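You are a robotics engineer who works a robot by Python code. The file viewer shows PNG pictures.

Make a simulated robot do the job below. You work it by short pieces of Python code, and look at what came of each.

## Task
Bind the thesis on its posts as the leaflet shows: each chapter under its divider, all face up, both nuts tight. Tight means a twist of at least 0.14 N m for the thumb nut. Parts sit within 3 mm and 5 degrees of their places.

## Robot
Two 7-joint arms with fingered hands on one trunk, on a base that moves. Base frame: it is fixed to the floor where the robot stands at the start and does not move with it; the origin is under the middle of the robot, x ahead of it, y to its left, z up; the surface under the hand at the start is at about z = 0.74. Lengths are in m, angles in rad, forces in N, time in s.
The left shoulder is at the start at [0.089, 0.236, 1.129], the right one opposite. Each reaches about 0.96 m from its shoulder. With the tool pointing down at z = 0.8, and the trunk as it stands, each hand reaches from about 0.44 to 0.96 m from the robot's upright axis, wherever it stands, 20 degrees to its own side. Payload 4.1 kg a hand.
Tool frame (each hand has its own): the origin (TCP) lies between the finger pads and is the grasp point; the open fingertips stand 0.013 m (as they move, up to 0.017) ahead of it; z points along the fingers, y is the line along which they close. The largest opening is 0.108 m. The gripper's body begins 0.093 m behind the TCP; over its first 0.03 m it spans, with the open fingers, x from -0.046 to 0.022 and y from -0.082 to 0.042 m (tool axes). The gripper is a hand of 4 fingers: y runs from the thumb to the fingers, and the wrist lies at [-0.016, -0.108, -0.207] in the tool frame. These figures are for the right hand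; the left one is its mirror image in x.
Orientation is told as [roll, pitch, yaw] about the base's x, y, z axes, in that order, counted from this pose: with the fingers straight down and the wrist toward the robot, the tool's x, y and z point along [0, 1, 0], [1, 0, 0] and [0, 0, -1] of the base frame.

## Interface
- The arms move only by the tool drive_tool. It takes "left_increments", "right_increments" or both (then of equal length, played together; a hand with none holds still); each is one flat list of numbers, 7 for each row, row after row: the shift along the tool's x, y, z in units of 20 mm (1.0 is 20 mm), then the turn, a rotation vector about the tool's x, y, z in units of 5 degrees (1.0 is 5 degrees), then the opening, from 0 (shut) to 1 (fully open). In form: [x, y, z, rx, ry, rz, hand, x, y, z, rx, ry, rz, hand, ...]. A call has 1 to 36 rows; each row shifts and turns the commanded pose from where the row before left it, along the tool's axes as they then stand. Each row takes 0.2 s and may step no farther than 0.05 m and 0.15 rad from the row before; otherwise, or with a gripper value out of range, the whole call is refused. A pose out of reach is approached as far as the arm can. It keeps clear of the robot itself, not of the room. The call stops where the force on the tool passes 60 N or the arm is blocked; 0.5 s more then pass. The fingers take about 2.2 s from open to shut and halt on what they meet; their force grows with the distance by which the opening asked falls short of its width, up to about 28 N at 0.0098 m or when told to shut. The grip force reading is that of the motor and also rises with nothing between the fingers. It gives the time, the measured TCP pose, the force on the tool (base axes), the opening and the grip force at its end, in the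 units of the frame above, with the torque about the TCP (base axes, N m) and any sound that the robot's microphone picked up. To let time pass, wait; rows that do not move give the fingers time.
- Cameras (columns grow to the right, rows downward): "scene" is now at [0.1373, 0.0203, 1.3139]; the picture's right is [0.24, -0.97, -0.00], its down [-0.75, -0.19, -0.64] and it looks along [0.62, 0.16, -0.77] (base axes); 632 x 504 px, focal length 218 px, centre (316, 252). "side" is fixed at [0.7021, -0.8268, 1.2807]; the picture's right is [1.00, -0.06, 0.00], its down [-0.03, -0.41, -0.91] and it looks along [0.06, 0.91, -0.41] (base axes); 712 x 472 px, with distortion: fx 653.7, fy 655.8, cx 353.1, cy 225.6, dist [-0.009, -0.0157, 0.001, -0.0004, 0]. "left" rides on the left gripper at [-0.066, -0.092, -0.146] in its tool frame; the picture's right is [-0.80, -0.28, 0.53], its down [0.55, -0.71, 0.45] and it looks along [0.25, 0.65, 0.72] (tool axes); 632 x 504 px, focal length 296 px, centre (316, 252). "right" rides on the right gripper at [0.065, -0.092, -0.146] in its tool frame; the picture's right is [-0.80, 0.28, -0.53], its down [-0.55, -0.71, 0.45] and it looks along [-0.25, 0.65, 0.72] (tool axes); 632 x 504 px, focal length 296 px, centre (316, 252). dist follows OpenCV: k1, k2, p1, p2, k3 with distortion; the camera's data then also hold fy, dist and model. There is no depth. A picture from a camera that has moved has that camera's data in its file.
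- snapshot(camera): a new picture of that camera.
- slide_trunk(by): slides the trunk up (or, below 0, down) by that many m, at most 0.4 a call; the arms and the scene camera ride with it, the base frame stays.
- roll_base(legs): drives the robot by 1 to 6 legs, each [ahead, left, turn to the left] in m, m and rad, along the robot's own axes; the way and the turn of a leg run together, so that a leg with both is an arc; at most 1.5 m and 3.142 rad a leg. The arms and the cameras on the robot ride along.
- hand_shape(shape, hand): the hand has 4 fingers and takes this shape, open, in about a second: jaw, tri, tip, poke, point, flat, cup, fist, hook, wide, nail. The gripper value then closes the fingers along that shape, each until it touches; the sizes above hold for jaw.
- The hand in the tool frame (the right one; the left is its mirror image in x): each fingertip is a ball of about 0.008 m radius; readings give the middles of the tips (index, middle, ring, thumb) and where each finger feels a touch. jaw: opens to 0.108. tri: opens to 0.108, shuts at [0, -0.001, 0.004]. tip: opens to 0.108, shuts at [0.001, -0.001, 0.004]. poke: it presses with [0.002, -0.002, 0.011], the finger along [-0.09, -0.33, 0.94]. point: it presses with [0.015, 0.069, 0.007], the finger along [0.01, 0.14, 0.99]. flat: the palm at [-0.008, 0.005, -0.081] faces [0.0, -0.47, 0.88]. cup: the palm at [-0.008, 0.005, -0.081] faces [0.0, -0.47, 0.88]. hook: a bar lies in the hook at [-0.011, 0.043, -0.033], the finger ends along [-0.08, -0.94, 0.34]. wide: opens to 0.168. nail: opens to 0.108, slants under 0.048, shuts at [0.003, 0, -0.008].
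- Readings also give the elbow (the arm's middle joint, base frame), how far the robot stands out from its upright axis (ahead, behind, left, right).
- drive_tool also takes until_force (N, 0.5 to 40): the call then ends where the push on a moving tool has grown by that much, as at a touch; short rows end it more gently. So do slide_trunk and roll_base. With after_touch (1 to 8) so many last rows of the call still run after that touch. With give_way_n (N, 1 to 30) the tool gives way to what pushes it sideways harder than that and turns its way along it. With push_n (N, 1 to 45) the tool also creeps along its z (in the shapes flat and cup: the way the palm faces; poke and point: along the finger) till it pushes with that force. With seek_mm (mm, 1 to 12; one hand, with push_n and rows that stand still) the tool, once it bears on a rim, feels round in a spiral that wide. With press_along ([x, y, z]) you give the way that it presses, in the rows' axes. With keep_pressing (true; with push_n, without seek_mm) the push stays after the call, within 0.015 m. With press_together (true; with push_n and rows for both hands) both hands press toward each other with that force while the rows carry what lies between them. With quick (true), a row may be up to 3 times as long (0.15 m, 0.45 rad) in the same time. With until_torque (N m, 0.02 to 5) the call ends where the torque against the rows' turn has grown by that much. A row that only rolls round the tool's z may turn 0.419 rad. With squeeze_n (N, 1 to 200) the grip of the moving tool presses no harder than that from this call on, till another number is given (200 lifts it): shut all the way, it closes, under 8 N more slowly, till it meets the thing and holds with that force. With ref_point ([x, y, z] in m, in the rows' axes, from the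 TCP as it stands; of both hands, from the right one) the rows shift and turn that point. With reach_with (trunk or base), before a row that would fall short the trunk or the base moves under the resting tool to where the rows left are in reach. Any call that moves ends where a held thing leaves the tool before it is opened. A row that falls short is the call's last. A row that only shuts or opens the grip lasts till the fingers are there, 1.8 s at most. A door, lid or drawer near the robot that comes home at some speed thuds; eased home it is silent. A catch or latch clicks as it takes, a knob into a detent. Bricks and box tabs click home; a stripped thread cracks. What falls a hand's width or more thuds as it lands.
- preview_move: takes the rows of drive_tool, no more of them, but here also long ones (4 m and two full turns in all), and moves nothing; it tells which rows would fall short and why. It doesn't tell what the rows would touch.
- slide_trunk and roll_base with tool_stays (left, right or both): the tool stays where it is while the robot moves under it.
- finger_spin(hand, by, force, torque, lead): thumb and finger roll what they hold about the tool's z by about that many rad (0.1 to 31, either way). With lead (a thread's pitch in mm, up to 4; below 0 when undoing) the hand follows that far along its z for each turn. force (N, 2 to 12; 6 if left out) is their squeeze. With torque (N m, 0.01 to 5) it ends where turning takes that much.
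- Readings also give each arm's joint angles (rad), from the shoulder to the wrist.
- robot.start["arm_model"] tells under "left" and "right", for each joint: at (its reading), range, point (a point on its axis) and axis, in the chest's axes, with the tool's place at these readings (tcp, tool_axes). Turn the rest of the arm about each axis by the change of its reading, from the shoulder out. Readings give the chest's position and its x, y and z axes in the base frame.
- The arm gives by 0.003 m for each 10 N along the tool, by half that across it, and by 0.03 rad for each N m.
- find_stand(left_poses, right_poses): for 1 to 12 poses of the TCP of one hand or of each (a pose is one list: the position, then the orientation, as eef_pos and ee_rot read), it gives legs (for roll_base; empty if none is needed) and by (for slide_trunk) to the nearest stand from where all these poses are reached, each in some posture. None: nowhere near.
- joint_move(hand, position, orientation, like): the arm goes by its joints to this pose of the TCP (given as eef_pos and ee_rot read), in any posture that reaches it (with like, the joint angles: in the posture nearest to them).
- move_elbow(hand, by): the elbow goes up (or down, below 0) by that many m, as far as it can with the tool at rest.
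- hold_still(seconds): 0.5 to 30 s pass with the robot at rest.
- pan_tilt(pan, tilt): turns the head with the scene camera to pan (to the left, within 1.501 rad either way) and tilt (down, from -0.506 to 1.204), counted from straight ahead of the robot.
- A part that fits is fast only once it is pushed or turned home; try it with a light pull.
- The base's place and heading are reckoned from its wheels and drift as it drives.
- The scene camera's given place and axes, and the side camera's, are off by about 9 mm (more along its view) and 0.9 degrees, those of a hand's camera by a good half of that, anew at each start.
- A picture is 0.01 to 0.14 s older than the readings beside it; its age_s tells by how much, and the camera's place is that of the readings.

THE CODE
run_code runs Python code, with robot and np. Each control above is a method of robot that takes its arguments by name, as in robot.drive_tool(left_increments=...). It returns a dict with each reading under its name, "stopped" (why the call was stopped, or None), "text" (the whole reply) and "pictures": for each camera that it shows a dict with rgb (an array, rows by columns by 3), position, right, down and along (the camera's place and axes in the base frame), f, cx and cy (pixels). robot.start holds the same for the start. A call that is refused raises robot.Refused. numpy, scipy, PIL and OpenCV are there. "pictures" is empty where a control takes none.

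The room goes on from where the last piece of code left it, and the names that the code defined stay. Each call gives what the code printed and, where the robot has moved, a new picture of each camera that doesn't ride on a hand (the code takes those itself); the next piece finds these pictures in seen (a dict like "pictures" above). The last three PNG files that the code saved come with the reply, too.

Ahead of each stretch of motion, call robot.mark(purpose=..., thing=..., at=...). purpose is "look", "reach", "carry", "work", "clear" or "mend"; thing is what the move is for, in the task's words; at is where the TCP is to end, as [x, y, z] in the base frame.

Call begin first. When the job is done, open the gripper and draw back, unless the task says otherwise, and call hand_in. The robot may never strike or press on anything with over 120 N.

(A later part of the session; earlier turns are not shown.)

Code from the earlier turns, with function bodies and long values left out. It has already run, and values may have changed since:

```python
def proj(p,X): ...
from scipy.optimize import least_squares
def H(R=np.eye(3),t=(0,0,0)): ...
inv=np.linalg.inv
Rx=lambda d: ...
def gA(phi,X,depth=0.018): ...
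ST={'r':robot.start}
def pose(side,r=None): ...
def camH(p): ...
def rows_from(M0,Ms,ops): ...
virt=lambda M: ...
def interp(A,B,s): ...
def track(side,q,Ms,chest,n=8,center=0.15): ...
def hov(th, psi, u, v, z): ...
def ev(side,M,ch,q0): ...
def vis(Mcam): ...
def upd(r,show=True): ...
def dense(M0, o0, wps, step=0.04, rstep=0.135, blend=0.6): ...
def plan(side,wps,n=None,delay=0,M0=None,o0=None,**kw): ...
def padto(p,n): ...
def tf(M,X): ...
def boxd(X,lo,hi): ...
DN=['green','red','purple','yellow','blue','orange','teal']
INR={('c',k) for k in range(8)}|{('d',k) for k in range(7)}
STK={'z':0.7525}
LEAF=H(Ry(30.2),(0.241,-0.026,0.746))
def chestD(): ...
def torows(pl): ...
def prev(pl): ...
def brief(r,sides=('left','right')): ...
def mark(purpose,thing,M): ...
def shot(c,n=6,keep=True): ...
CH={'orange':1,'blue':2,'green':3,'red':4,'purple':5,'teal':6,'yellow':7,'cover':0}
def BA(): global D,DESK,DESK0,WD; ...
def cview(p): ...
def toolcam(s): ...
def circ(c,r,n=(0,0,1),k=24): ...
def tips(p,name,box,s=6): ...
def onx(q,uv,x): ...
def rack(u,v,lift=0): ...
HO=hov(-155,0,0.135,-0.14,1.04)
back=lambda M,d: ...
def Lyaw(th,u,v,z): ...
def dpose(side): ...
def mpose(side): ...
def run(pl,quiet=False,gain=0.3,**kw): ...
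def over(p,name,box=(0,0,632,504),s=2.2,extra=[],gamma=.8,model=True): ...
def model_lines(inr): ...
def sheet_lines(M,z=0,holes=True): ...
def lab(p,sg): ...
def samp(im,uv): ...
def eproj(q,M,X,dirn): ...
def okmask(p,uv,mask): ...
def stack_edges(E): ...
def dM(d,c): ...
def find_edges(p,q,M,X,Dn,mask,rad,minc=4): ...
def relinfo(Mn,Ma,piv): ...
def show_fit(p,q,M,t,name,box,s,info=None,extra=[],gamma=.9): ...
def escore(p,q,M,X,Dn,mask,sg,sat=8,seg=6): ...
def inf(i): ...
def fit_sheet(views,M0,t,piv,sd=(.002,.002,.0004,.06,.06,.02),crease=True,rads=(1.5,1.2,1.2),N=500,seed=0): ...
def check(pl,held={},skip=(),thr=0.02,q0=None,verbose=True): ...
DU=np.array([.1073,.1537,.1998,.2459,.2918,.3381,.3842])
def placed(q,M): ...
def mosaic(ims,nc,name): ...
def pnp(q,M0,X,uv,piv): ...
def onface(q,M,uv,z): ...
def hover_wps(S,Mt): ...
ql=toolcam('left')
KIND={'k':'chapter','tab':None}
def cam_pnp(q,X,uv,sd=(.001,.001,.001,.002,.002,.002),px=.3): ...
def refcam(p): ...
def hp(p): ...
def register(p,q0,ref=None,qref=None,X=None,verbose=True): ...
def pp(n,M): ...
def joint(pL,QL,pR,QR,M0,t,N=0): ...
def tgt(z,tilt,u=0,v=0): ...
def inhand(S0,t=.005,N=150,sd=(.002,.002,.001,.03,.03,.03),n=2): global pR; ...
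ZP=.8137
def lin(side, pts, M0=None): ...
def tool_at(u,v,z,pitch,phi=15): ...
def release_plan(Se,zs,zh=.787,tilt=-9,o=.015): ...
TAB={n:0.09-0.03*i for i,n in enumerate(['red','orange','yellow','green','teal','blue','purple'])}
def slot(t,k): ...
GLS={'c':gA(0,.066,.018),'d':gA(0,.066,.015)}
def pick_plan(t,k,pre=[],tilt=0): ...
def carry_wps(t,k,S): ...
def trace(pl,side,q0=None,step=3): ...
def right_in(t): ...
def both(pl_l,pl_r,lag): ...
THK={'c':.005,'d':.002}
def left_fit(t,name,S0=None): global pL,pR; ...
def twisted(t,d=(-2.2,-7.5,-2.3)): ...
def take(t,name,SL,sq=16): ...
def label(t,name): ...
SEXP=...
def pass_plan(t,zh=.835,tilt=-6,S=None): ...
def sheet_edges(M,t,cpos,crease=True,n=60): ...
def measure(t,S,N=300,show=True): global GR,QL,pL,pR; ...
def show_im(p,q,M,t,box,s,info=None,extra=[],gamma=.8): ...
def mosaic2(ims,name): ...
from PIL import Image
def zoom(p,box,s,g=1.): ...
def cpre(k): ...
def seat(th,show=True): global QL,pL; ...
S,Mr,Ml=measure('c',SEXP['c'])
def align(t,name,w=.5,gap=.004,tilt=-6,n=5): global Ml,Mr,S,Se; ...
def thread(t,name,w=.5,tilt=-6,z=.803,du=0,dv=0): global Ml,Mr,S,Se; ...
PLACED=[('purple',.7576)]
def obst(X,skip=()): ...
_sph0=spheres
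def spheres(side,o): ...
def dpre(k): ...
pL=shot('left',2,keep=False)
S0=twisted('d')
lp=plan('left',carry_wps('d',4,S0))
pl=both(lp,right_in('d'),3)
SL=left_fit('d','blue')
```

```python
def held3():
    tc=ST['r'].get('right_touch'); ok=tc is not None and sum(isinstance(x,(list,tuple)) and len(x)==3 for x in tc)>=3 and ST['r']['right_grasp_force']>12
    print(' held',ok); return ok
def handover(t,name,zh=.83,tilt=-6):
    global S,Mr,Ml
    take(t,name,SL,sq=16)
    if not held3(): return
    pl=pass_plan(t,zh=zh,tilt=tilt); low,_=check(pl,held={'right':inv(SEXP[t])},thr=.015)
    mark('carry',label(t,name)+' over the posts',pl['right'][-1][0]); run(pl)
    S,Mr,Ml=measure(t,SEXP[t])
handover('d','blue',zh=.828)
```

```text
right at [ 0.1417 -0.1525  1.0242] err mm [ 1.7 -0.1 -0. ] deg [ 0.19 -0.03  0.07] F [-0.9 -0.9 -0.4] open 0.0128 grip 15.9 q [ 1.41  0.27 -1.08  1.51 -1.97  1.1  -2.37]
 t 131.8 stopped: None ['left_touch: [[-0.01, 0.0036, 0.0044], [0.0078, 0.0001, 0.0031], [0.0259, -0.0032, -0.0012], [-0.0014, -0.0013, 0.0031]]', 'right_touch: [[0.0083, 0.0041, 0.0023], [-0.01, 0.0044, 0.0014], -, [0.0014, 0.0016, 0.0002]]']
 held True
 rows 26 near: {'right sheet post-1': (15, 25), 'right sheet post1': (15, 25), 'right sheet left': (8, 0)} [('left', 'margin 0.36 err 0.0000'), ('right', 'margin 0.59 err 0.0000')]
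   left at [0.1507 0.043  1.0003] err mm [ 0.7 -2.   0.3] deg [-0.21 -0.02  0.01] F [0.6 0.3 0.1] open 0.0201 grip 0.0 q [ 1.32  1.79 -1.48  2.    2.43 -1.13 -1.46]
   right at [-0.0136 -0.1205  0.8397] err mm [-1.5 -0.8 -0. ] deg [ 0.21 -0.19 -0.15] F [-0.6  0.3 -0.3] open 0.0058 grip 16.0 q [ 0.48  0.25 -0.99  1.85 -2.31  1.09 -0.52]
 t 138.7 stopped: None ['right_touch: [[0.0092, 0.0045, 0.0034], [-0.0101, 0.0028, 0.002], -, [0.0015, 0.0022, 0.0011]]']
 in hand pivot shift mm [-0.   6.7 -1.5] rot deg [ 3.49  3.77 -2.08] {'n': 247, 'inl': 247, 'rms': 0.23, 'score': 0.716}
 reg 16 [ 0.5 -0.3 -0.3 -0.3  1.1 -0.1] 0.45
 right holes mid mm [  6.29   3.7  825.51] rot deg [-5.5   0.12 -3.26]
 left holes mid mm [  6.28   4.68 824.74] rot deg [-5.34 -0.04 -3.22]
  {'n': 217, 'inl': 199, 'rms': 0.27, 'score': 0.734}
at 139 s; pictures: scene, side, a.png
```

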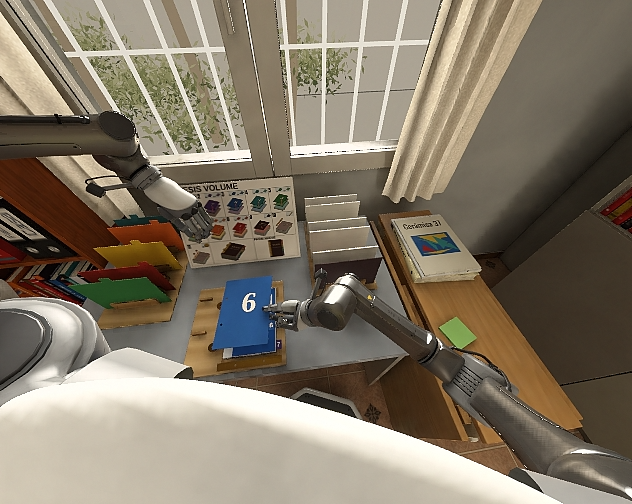

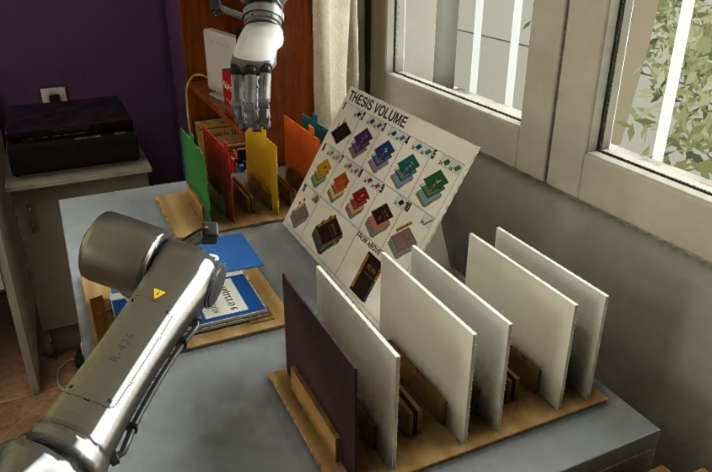

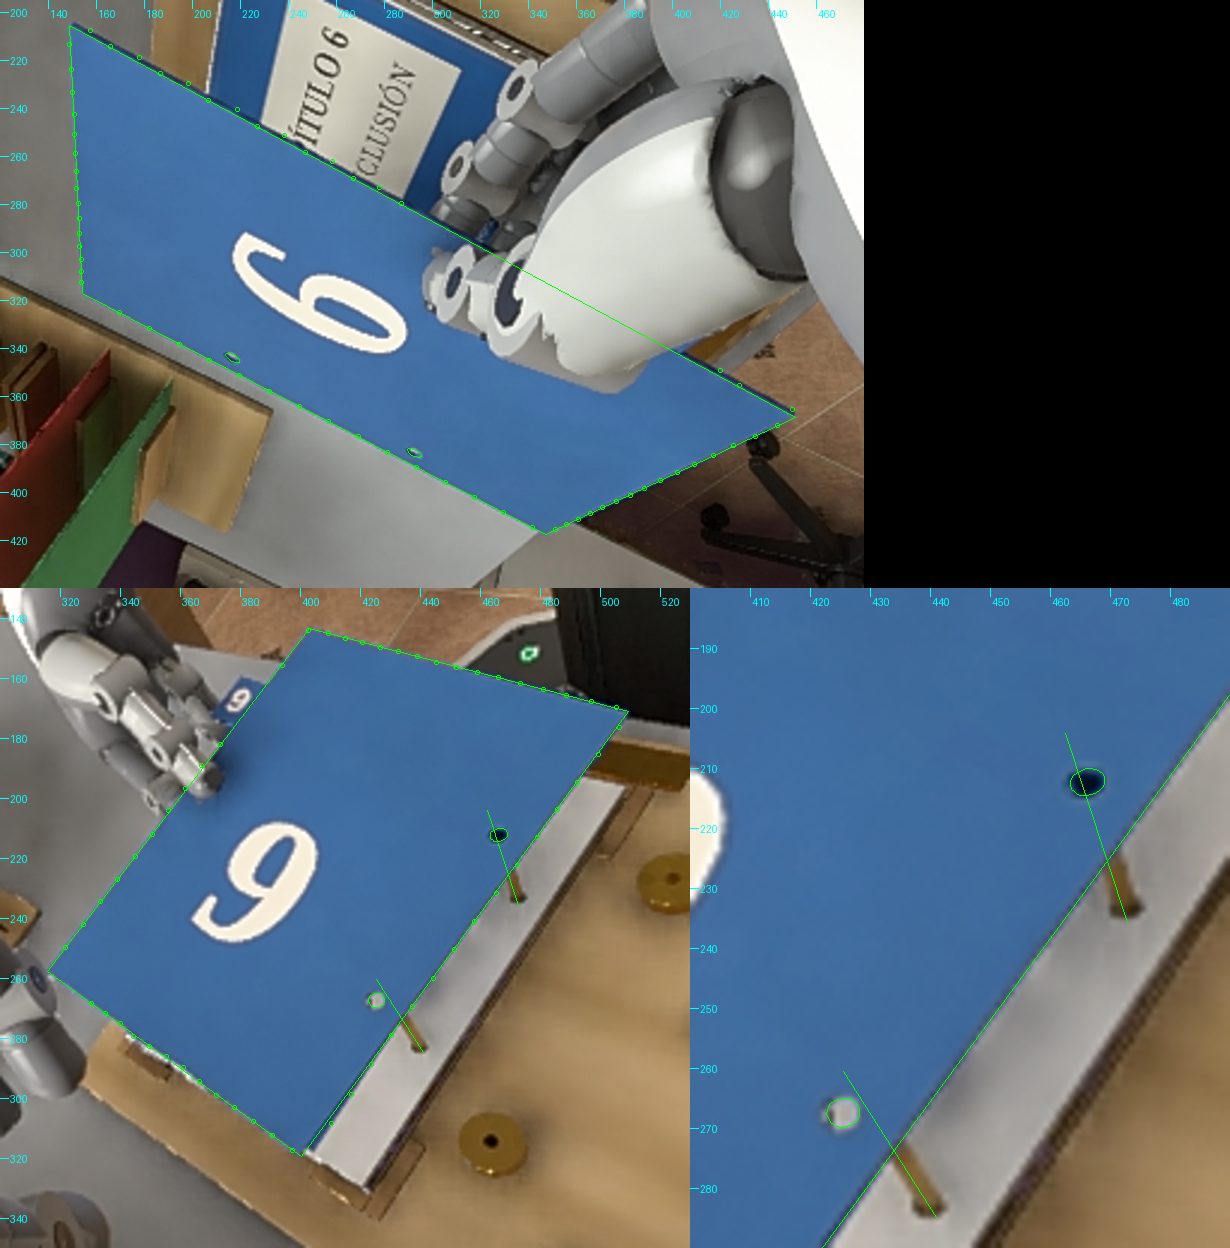

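```python
align('d','blue',w=.5,gap=.0035)
```

```text
right at [-0.0115 -0.1241  0.8344] err mm [0.3 0.7 0.3] deg [-0.16  0.12 -0.02] F [ 1.1 -0.1  0.5] open 0.0055 grip 16.1 q [ 0.51  0.26 -1.    1.81 -2.24  1.09 -0.59]
 t 140.2 stopped: None ['right_touch: [[0.0087, 0.0037, 0.0033], [-0.0087, 0.0027, 0.0037], -, [0.001, 0.0017, 0.0021]]']
 in hand pivot shift mm [ 0.2  6.7 -1.7] rot deg [ 2.97  3.74 -2.34] {'n': 247, 'inl': 239, 'rms': 0.24, 'score': 0.747}
 reg 16 [ 0.9 -0.2  0.1 -0.9  0.7 -0.5] 0.41
 right holes mid mm [  0.36   0.1  816.62] rot deg [-6.71  0.2  -0.26]
 left holes mid mm [  2.48   1.13 816.88] rot deg [-6.39  0.34 -0.51]
  {'n': 216, 'inl': 199, 'rms': 0.28, 'score': 0.722}
at 140 s; pictures: scene, side, a.png
```

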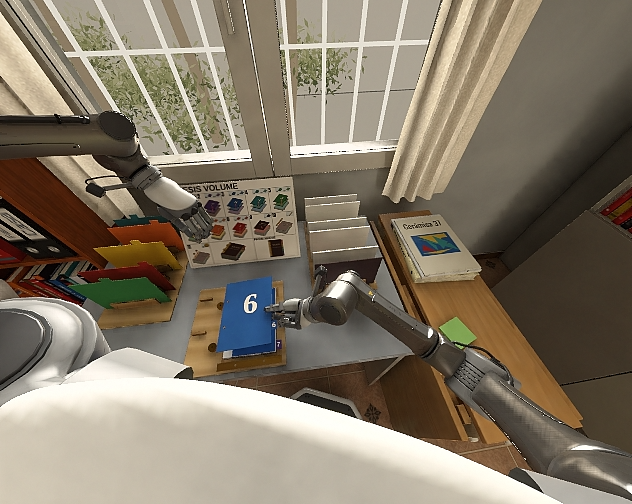

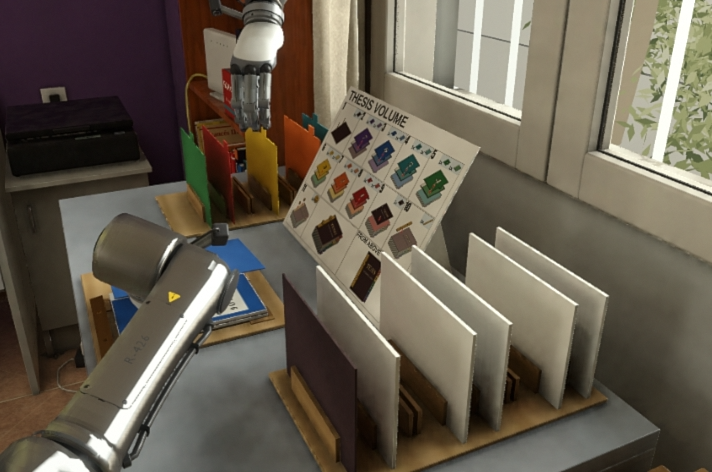

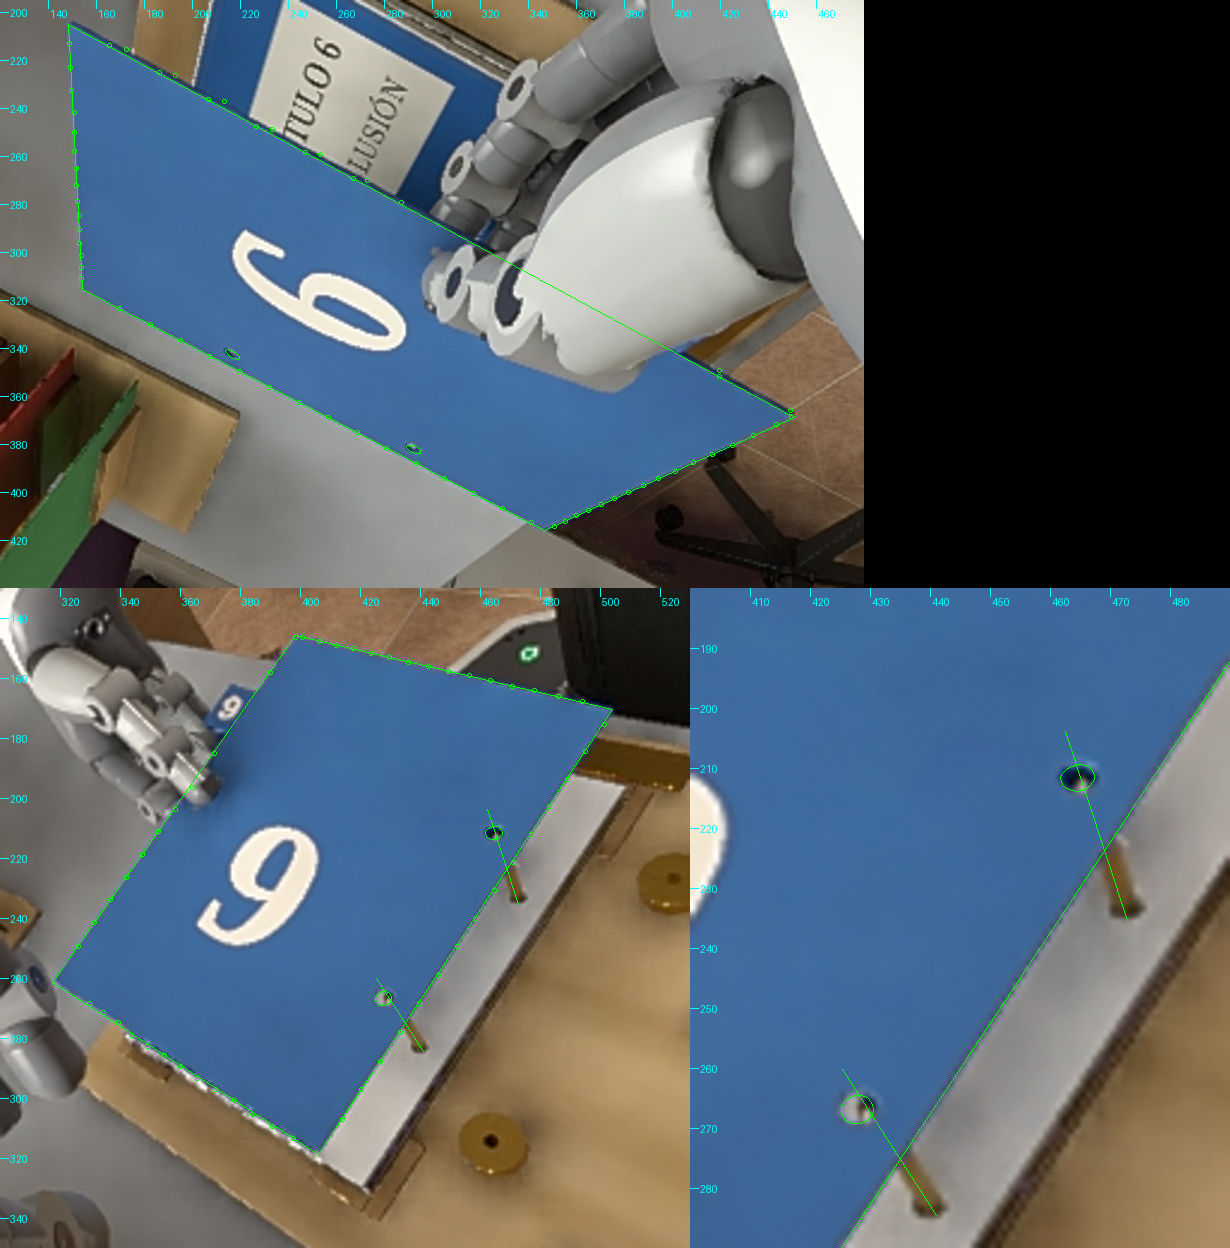

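```python
thread('d','blue',w=.3,z=.802)
```

```text
right at [-0.0129 -0.1255  0.8182] err mm [-0.2  0.4  0.1] deg [-0.16 -0.04  0.1 ] F [ 0.7 -0.1 -0.8] open 0.0055 grip 15.5 q [ 0.49  0.27 -1.01  1.78 -2.23  1.04 -0.64]
 t 142.3 stopped: None ['right_touch: [[0.0092, 0.0041, 0.0027], [-0.0093, 0.0033, 0.003], -, [0.0008, 0.0018, 0.0012]]']
 in hand pivot shift mm [ 0.2  6.6 -1.7] rot deg [ 2.99  3.78 -2.35] {'n': 244, 'inl': 230, 'rms': 0.28, 'score': 0.744}
 reg 16 [ 0.7 -0.4 -0.1 -0.7  0.8 -0.4] 0.39
 right holes mid mm [ -1.04  -0.9  801.41] rot deg [-6.22 -0.26  0.14]
 left holes mid mm [  1.07   0.07 802.14] rot deg [-6.06 -0.04 -0.18]
  {'n': 219, 'inl': 194, 'rms': 0.31, 'score': 0.724}
at 142 s; pictures: scene, side, a.png
```

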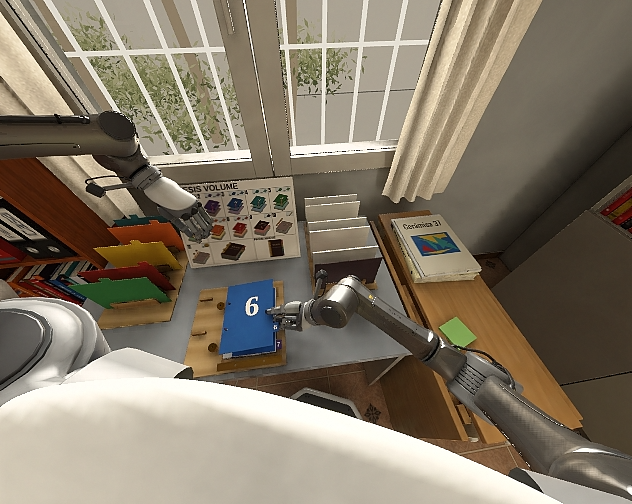

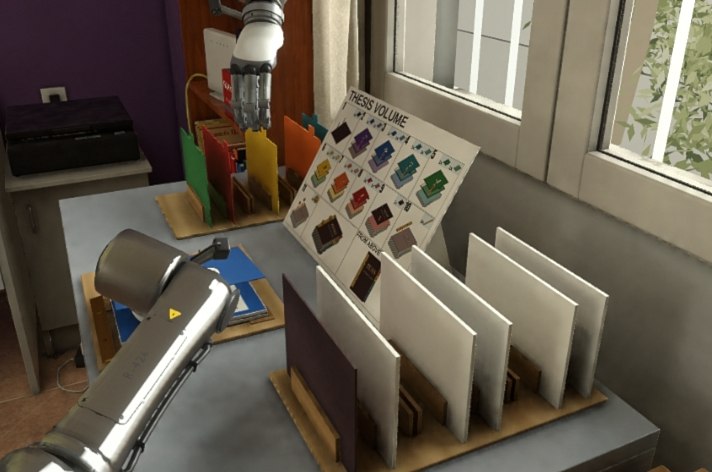

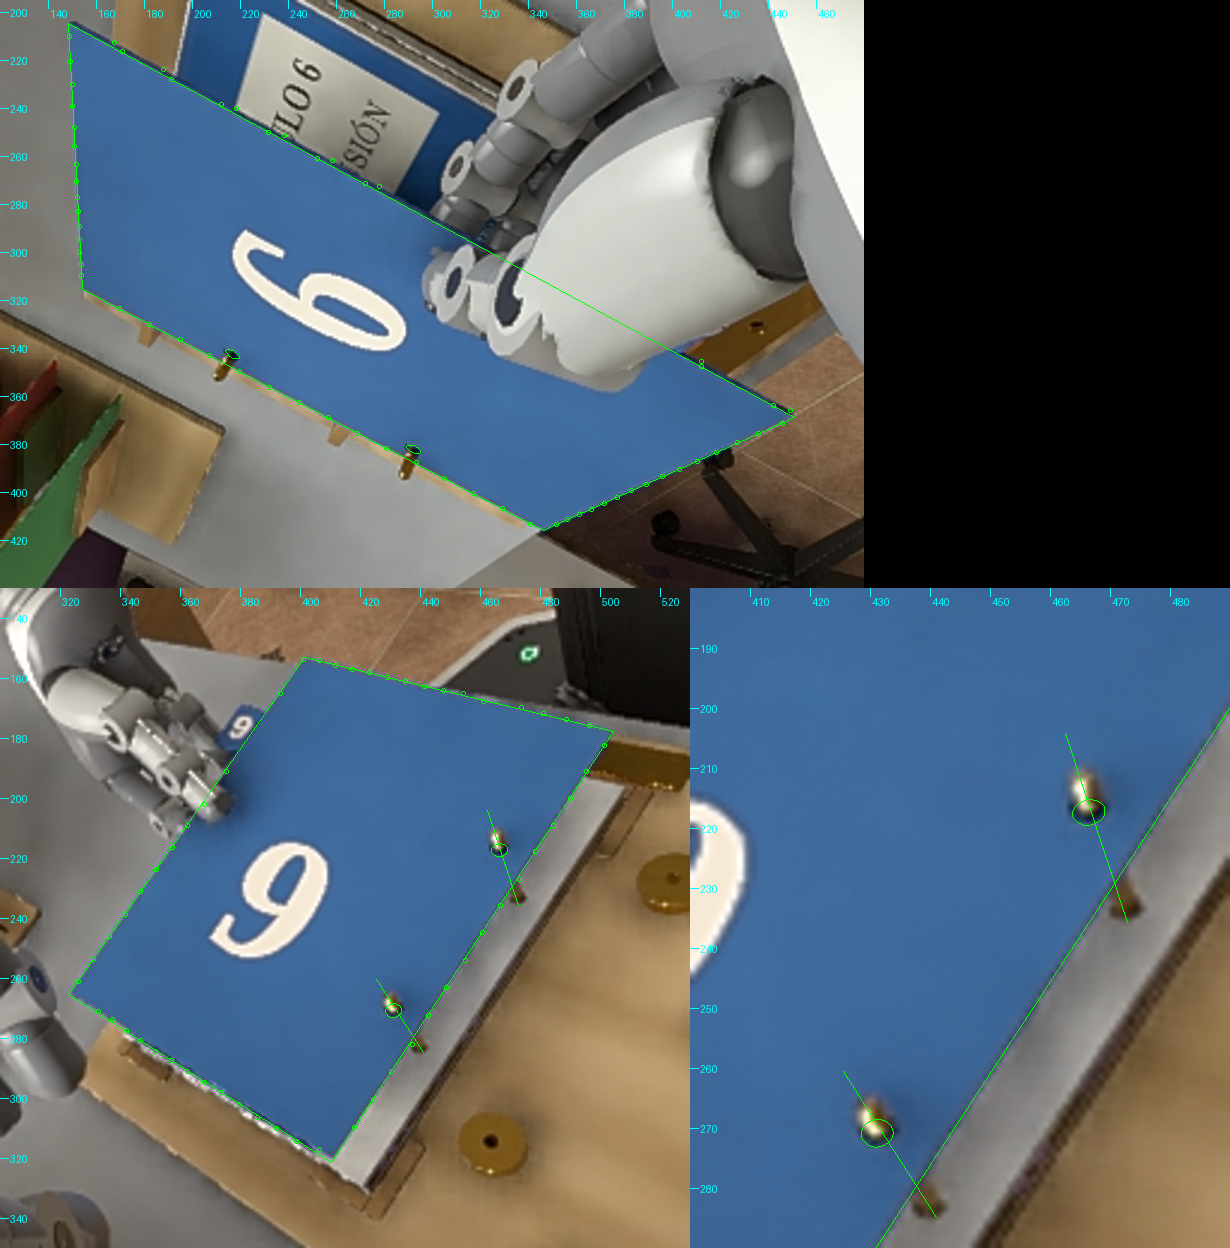

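```python
def clearance(M,o):
    sp=spheres('right',o); X=tf(M,sp[:,:3]); ob=obst(X)
    return min(((ob[k]-sp[:,3]).min(),k) for k in ob if k in('desk','board','stack') or k.startswith('tab'))
def rel_plan(t,w=.4,tilt=None,mg=.004,o=.015,pitch=27):
    th=THK[t] if KIND.get('thk') is None else KIND['thk']; zs=STK['z']
    Me=interp(Ml,Mr,w); Se=inv(dpose('right'))@Me; z0=Me[2,3]
    tilt=(-9 if t=='d' else -8) if tilt is None else tilt
    A=None
    for zh in np.arange(zs+th/2+.008,z0+.0005,.0005):
        A_=tgt(zh,tilt,0,.0002)@inv(Se)
        if clearance(A_,0.003)[0]>mg+.001 and clearance(A_,o)[0]>mg and A_[2,3]>zs+.032: A=A_; break
    if A is None: A=dpose('right'); zh=z0
    u,v=A[:2,3]; B=H(t=(u,v-.001,zs+.033))@H(Rx(-pitch)@A[:3,:3])
    while clearance(B,o)[0]<mg+.003: B[2,3]+=.0005
    m=interp(A,B,.55); m[2,3]=A[2,3]*.62+B[2,3]*.38
    C=H(t=(0,-.03,.002))@B; E=H(t=(-.01,-.06,.04))@B; E[2,3]=max(.832,B[2,3]+.02)
    n=int(np.ceil(np.linalg.norm(A[:3,3]-dpose('right')[:3,3])/.004))
    rp=lin('right',([(A,0,n)] if n else [])+[(A,o,1),(m,o,3),(B,o,3),(C,o,3),(interp(C,E,.55),.022,1),(E,.022,1)])
    print(' zh',round(zh,4),'A',A[:3,3].round(4),'B',B[:3,3].round(4),'rows',len(rp),[ (round(clearance(M,oo)[0]*1000)) for M,oo in rp])
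    return rp
def release(t,name,**kw):
    th=THK[t] if KIND.get('thk') is None else KIND['thk']
    rp=rel_plan(t,**kw); mark('clear',label(t,name),rp[-1][0]); run({'right':rp})
    STK['z']+=th; STK['n']+=1
    if t=='d': PLACED.append((name,STK['z']))
    seat(th); print(STK)
release('d','blue')
```

```text
zh 0.7736 A [-0.0128 -0.1244  0.7962] B [-0.0128 -0.1254  0.7956] rows 18 [25, 21, 18, 15, 12, 9, 4, 6, 8, 8, 8, 8, 8, 9, 14, 22, 45, 63]
   right at [-0.0237 -0.1838  0.8314] err mm [-0.9  1.6 -0.6] deg [-0.13 -0.18 -0.17] F [ 0.2  0.  -0.5] open 0.0224 grip 0.0 q [ 0.78  0.27 -1.11  1.96 -2.4   1.58 -0.3 ]
 t 147.4 stopped: None []
 reg 16 [ 0.5 -0.2 -0.3 -0.4  1.  -0.4] 0.33
 seat holes mid mm [  0.62   2.07 765.67] rot deg [-0.03  0.61  0.02]
  {'n': 227, 'inl': 148, 'rms': 0.53, 'score': 0.672}
{'z': 0.7646000000000001, 'n': 4}
at 147 s; pictures: scene, side, a.png
```

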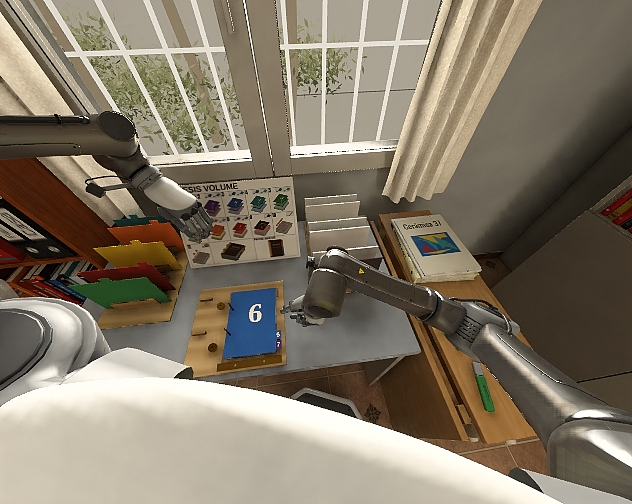

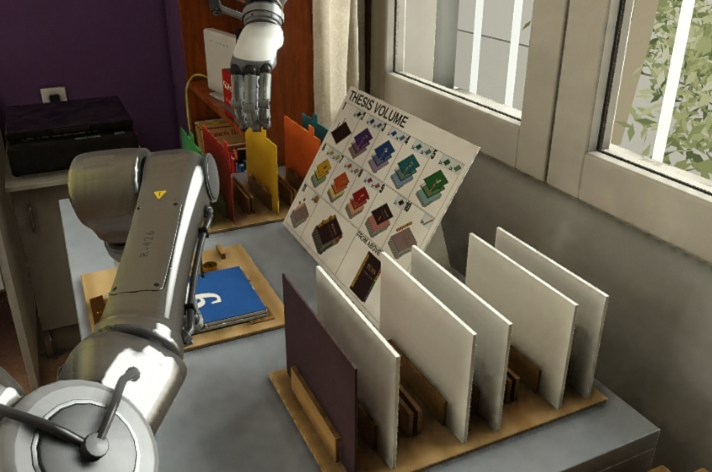

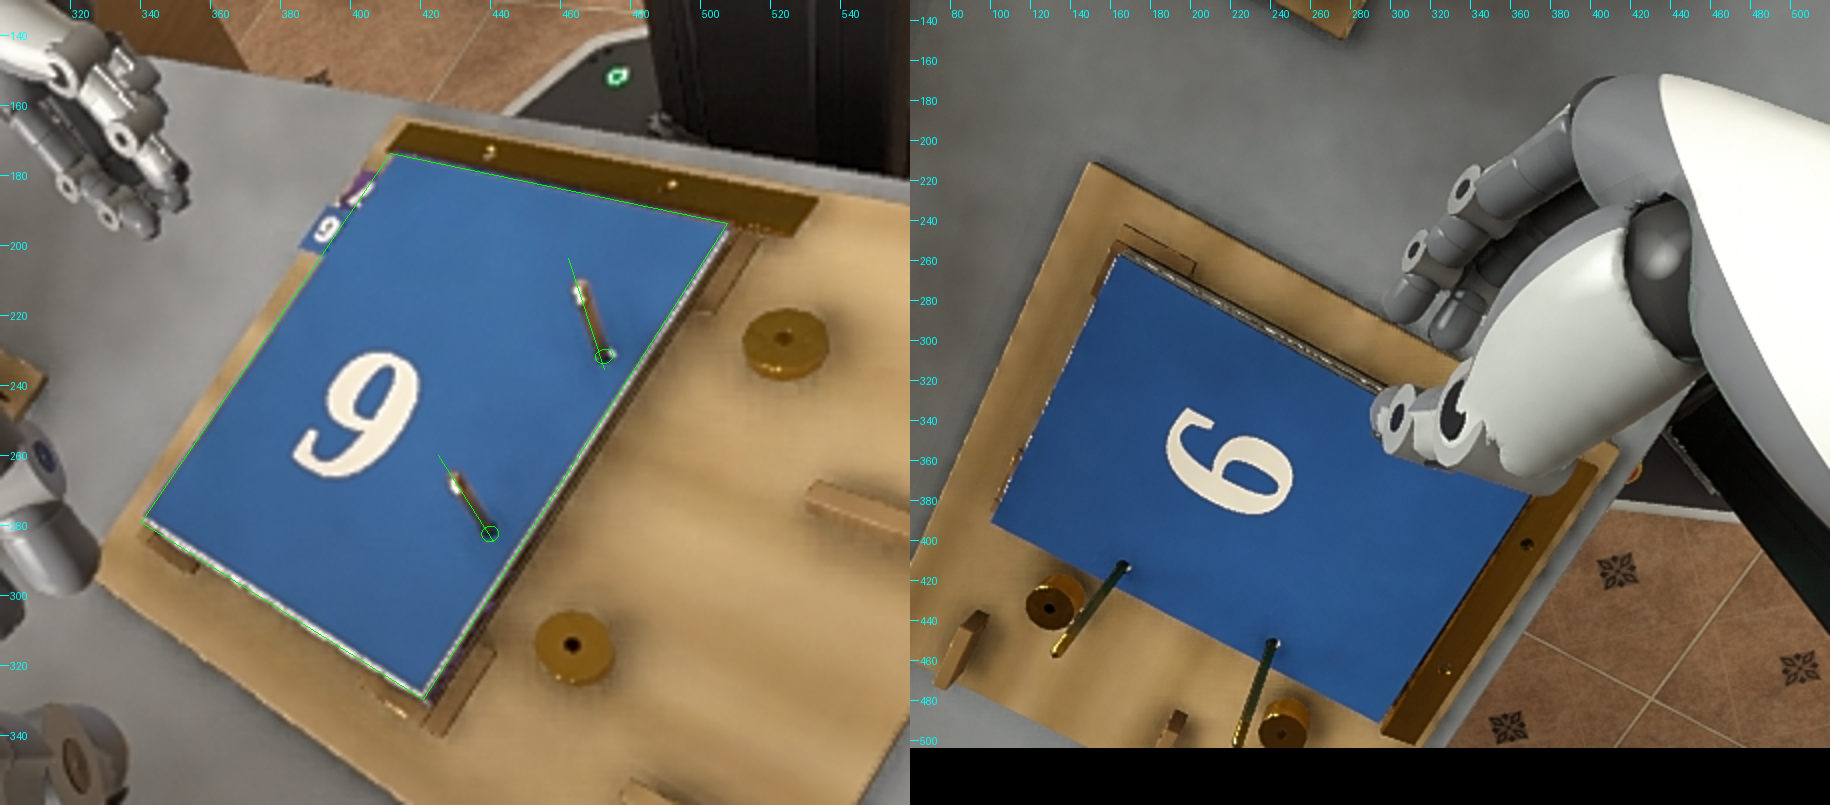

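```python
pl={'left':pick_plan('c',6,pre=cpre(6))}
check(pl,thr=.05); prev(pl); trace(pl,'left')
```

```text
rows 23 near: {'left c6': (-4, 22), 'left c4': (43, 21), 'left c7': (6, 21)} [('left', 'margin 0.13 err 0.0000')]
 preview: ['every row is in reach']
0 [ 1.32  1.78 -1.48  2.01  2.42 -1.11 -1.42] 0.0 [-0.05  0.31  1.33]
3 [ 1.35  1.83 -1.48  2.24  2.22 -0.8  -0.88] 0.0 [-0.07  0.32  1.34]
6 [ 1.36  1.7  -1.52  2.38  1.53 -0.6   0.12] 0.0 [-0.03  0.29  1.33]
9 [ 1.34  1.37 -1.49  2.26  0.98 -0.82  0.97] 0.0 [0.06 0.21 1.29]
12 [ 1.38  1.01 -1.47  1.99  0.87 -1.12  1.38] 0.0 [0.12 0.09 1.25]
15 [ 1.43  0.65 -1.49  1.53  0.88 -1.26  1.58] 0.0 [ 0.14 -0.04  1.22]
18 [ 1.4   0.41 -1.54  1.16  0.88 -1.22  1.63] 0.0 [ 0.12 -0.12  1.18]
21 [ 1.36  0.38 -1.56  1.11  0.85 -1.18  1.64] 0.0 [ 0.11 -0.13  1.16]
22 [ 1.36  0.38 -1.56  1.11  0.85 -1.18  1.64] 0.0 [ 0.11 -0.13  1.16]
at 147 s; pictures: scene, side
```

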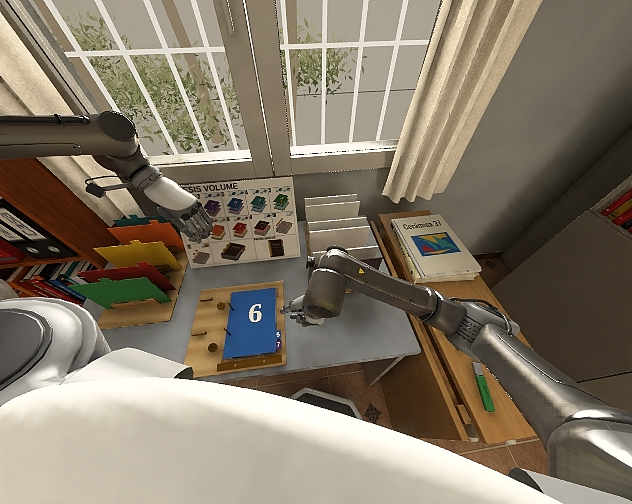

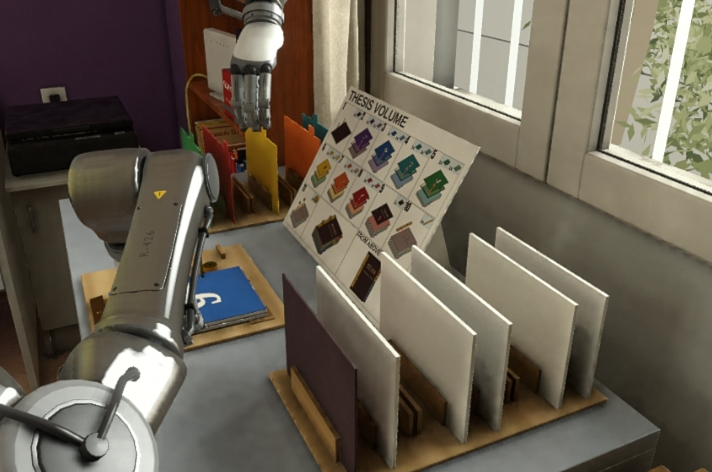

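```python
def grab(t,name,pre,tilt=0,sq=None,lag=3):
    global plc
    k=CH[name] if t=='c' else DN.index(name)
    pl={'left':pick_plan(t,k,pre=pre,tilt=tilt)}; low,_=check(pl,thr=.02)
    bad=[kk for kk,v in low.items() if v[0]<.003 and kk[1]!=t+str(k)]
    if bad or 'every row is in reach' not in prev(pl): print('NOT RUN',bad); return
    mark('reach',label(t,name),pl['left'][-1][0]); run(pl,squeeze_n=sq or (28 if t=='c' else 16))
    pL=shot('left',2,keep=False); Image.fromarray(pL['rgb']).save('a.png')
    S0=twisted(t); lp=plan('left',carry_wps(t,k,S0)); rr=right_in(t)
    if len(lp)+lag>36: lp=plan('left',carry_wps(t,k,S0),n=36-lag)
    plc=both(lp,rr,lag); check(plc,held={'left':inv(S0)},skip=(t+str(k),),thr=.03); prev(plc)
def bring(t,name):
    global SL
    k=CH[name] if t=='c' else DN.index(name)
    mark('carry',label(t,name)+' to the right hand',plc['left'][-1][0]); run(plc); INR.discard((t,k)); SL=left_fit(t,name)
grab('c','teal',cpre(6),tilt=-3)
```

```text
rows 23 near: {'left c6': (-5, 22), 'left c7': (8, 21)} [('left', 'margin 0.13 err 0.0000')]
 preview: ['every row is in reach']
   left at [ 0.3613 -0.4446  0.8799] err mm [-0.3 -0.   1.6] deg [-0.17 -0.04 -0.2 ] F [ 0.2 -1.2  0.5] open 0.0 grip 28.1 q [ 1.36  0.42 -1.58  1.2   0.78 -1.2   1.72]
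 t 154.1 stopped: None ['left_touch: [[-0.0037, 0.0023, 0.0034], [0.0096, 0.0019, 0.004], [0.0264, 0.0022, 0.0], [-0.0009, -0.0026, 0.0027]]']
 rows 32 near: {'left c7': (15, 0), 'left sheet desk': (5, 0), 'left sheet leaflet': (17, 10), 'left sheet rackC': (-33, 0), 'left sheet right': (16, 29)} [('left', 'margin 0.31 err 0.0000'), ('right', 'margin 0.40 err 0.0000')]
 preview: ['every row is in reach']
at 154 s; pictures: scene, side, a.png
```

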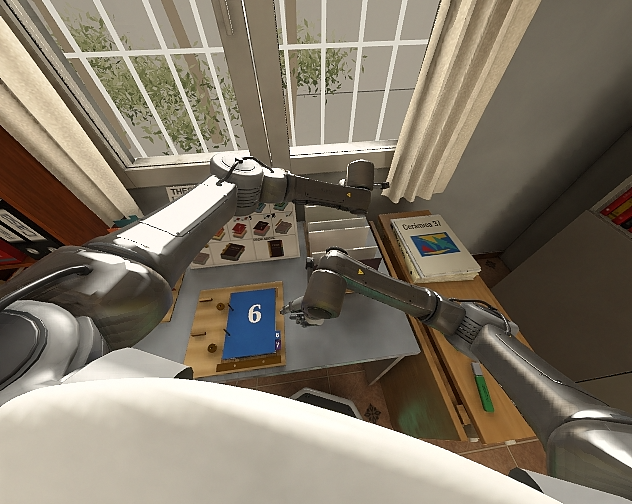

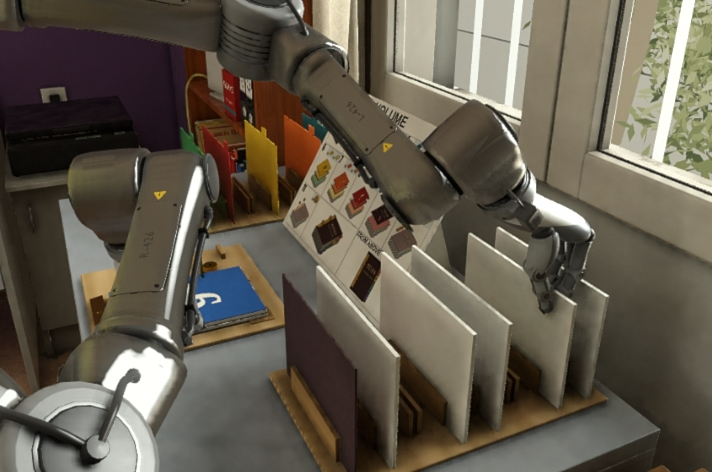

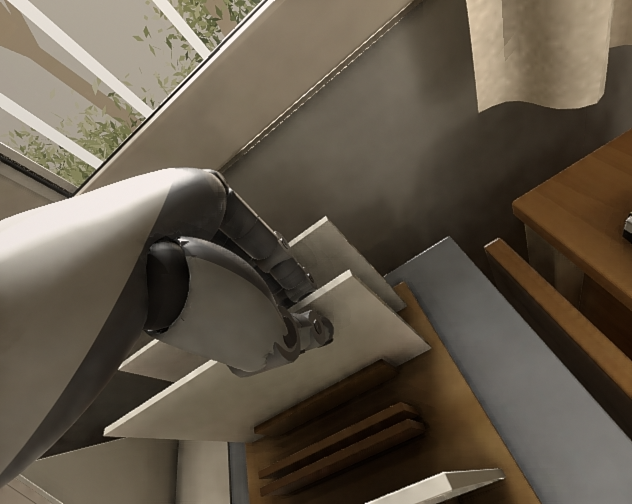

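```python
def carry_wps(t,k,S):
    G=GLS[t]; u,v=slot(t,k)
    if t=='c': return [(rack(u,v,.05)@G,0,2.),(rack(u,v,.18)@G,0),(Lyaw(-60,0.11+0.22*(u-.085),-.36-.09*max(u-.25,0)/.4-.01*(u>.3),1.07),0),(Lyaw(-125,.11,-.17,1.06),0),(HO@inv(S),0)]
    return [(rack(u,v,.05)@G,0,2.),(rack(u,v,.19)@G,0),(Lyaw(-60,0.125+0.15*(u-.1),.2,1.085),0),(Lyaw(-110,.12,.05,1.06),0),(HO@inv(S),0)]
S0=twisted('c'); plc=both(plan('left',carry_wps('c',6,S0)),right_in('c'),3); low,_=check(plc,held={'left':inv(S0)},skip=('c6',),thr=.04)
if 'every row is in reach' in prev(plc) and low[('left sheet','leaflet')][0]>.02: bring('c','teal')
```

```text
rows 32 near: {'left c7': (15, 0), 'left sheet desk': (5, 0), 'left sheet leaflet': (33, 8), 'left sheet rackC': (-33, 0), 'left sheet c0': (40, 18), 'left sheet c3': (31, 25), 'left sheet c4': (34, 18), 'left sheet c1': (38, 18), 'left sheet c7': (37, 0), 'hands ': (36, 31), 'left sheet right': (16, 29)} [('left', 'margin 0.29 err 0.0000'), ('right', 'margin 0.40 err 0.0000')]
 preview: ['every row is in reach']
   left at [ 0.1056 -0.0796  1.022 ] err mm [-1.5  0.6 -0. ] deg [ 0.17 -0.05  0.26] F [ 0.3 -0.6 -2. ] open 0.0002 grip 28.4 q [ 1.2   1.44 -1.1   2.08  2.37 -1.49 -1.61]
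   right at [ 0.1465 -0.1627  1.0672] err mm [ 1.1 -0.5  0.8] deg [-0.19  0.29  0.19] F [ 0.6  0.5 -0.1] open 0.0283 grip 0.1 q [ 1.48  0.31 -1.04  1.5  -1.89  1.13 -2.4 ]
 t 161.8 stopped: None ['left_touch: [[-0.0071, 0.0037, 0.0043], [0.0101, -0.0005, 0.0029], [0.0253, -0.0032, -0.0011], [-0.0002, -0.0044, 0.0034]]']
 left in hand pivot shift mm [4.3 0.1 0.8] rot deg [ -0.7  -10.42  -8.74] {'n': 145, 'inl': 75, 'rms': 0.52, 'score': 0.453}
at 162 s; pictures: scene, side, a.png, b.png
```

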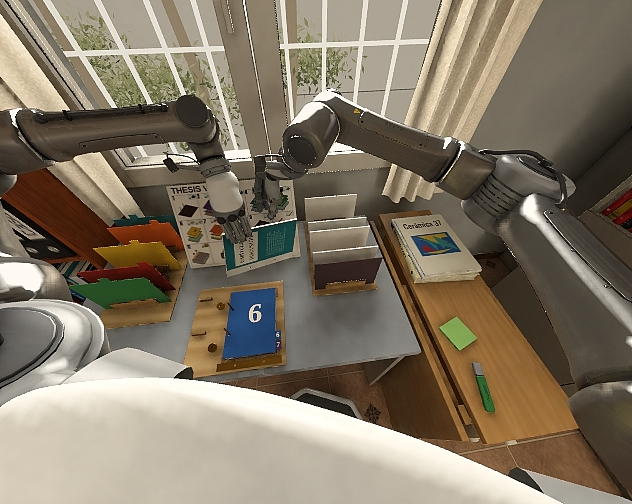

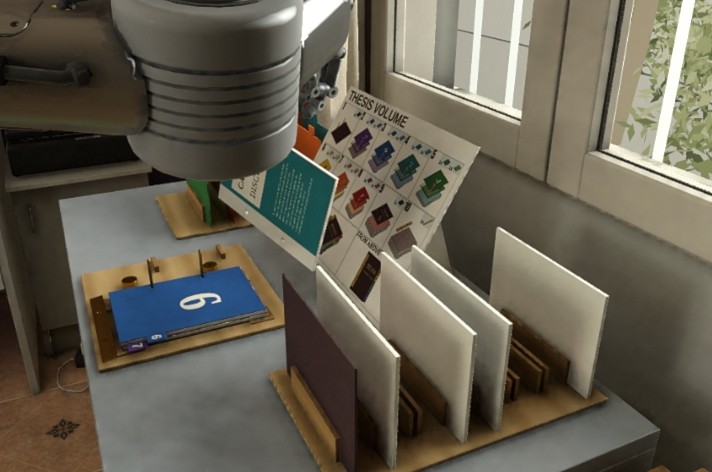

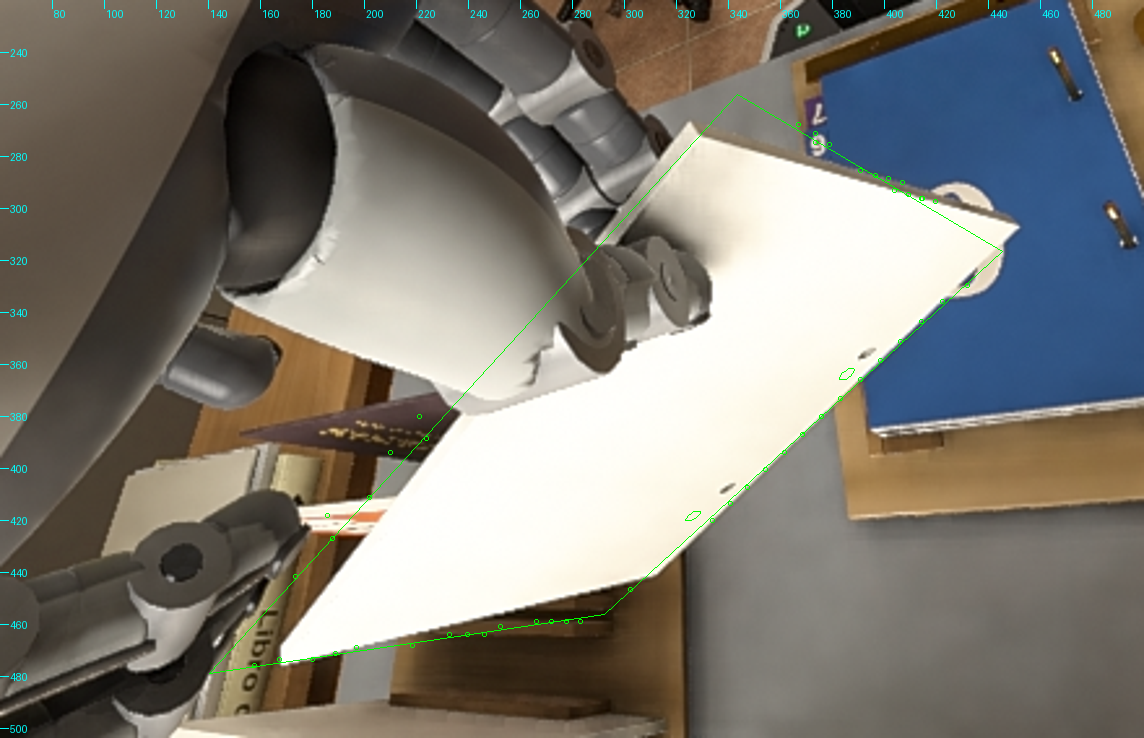

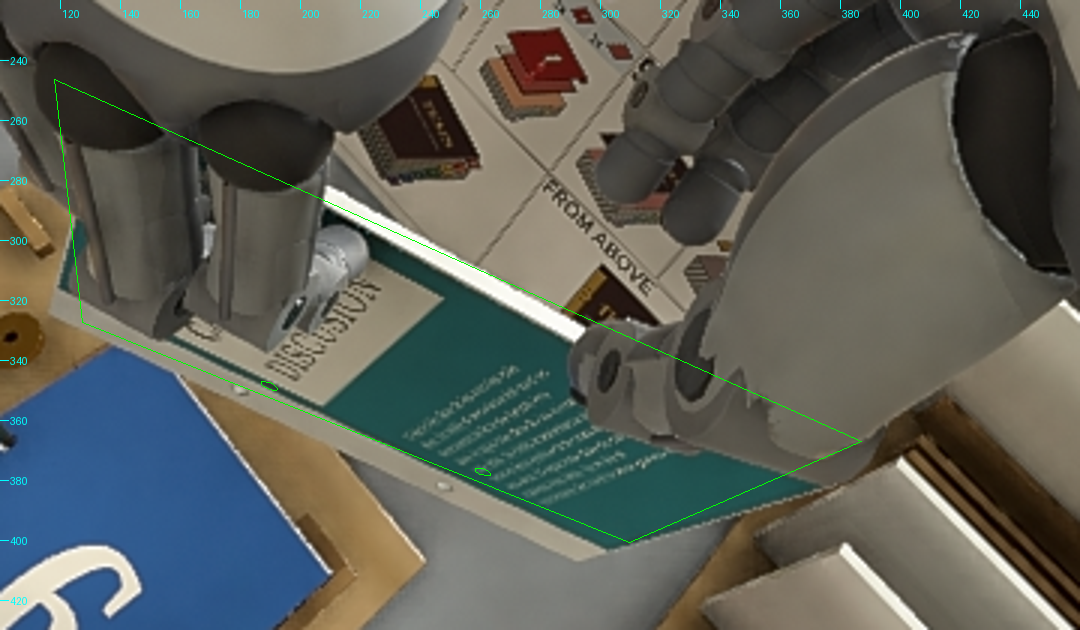

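```python
def pnp_sheet(q,X,px,S0,piv):
    f=lambda d:(proj(q,tf(S0@dM(d,piv),X))-px).ravel()
    s=least_squares(f,np.zeros(6),x_scale=.001); print(' pnp rms',np.sqrt(np.mean(s.fun**2)).round(2)); return S0@dM(s.x,piv)
X=np.array([(.105,-.136,-.0025),(.105,.012,-.0025),(-.105,.012,-.0025),(-.105,-.136,-.0025),(.04,0,-.0025),(-.04,0,-.0025)])
px=np.array([(326.5,271.5),(451.5,307),(311.5,440.5),(168,476),(393,355.5),(339.5,407.5)])
S1=pnp_sheet(ql,X,px,twisted('c'),GLS['c'][:3,3]); print(relinfo(inv(GLS['c']),S1,GLS['c'][:3,3]))
SL=left_fit('c','teal',S1)
```

```text
pnp rms 0.31
pivot shift mm [-2.8  0.7 -2.5] rot deg [  1.77  -8.86 -16.58]
 left in hand pivot shift mm [-5.6  0.4 -3.1] rot deg [  1.27  -8.5  -16.83] {'n': 196, 'inl': 180, 'rms': 0.26, 'score': 0.578}
at 162 s; pictures: a.png, b.png
```

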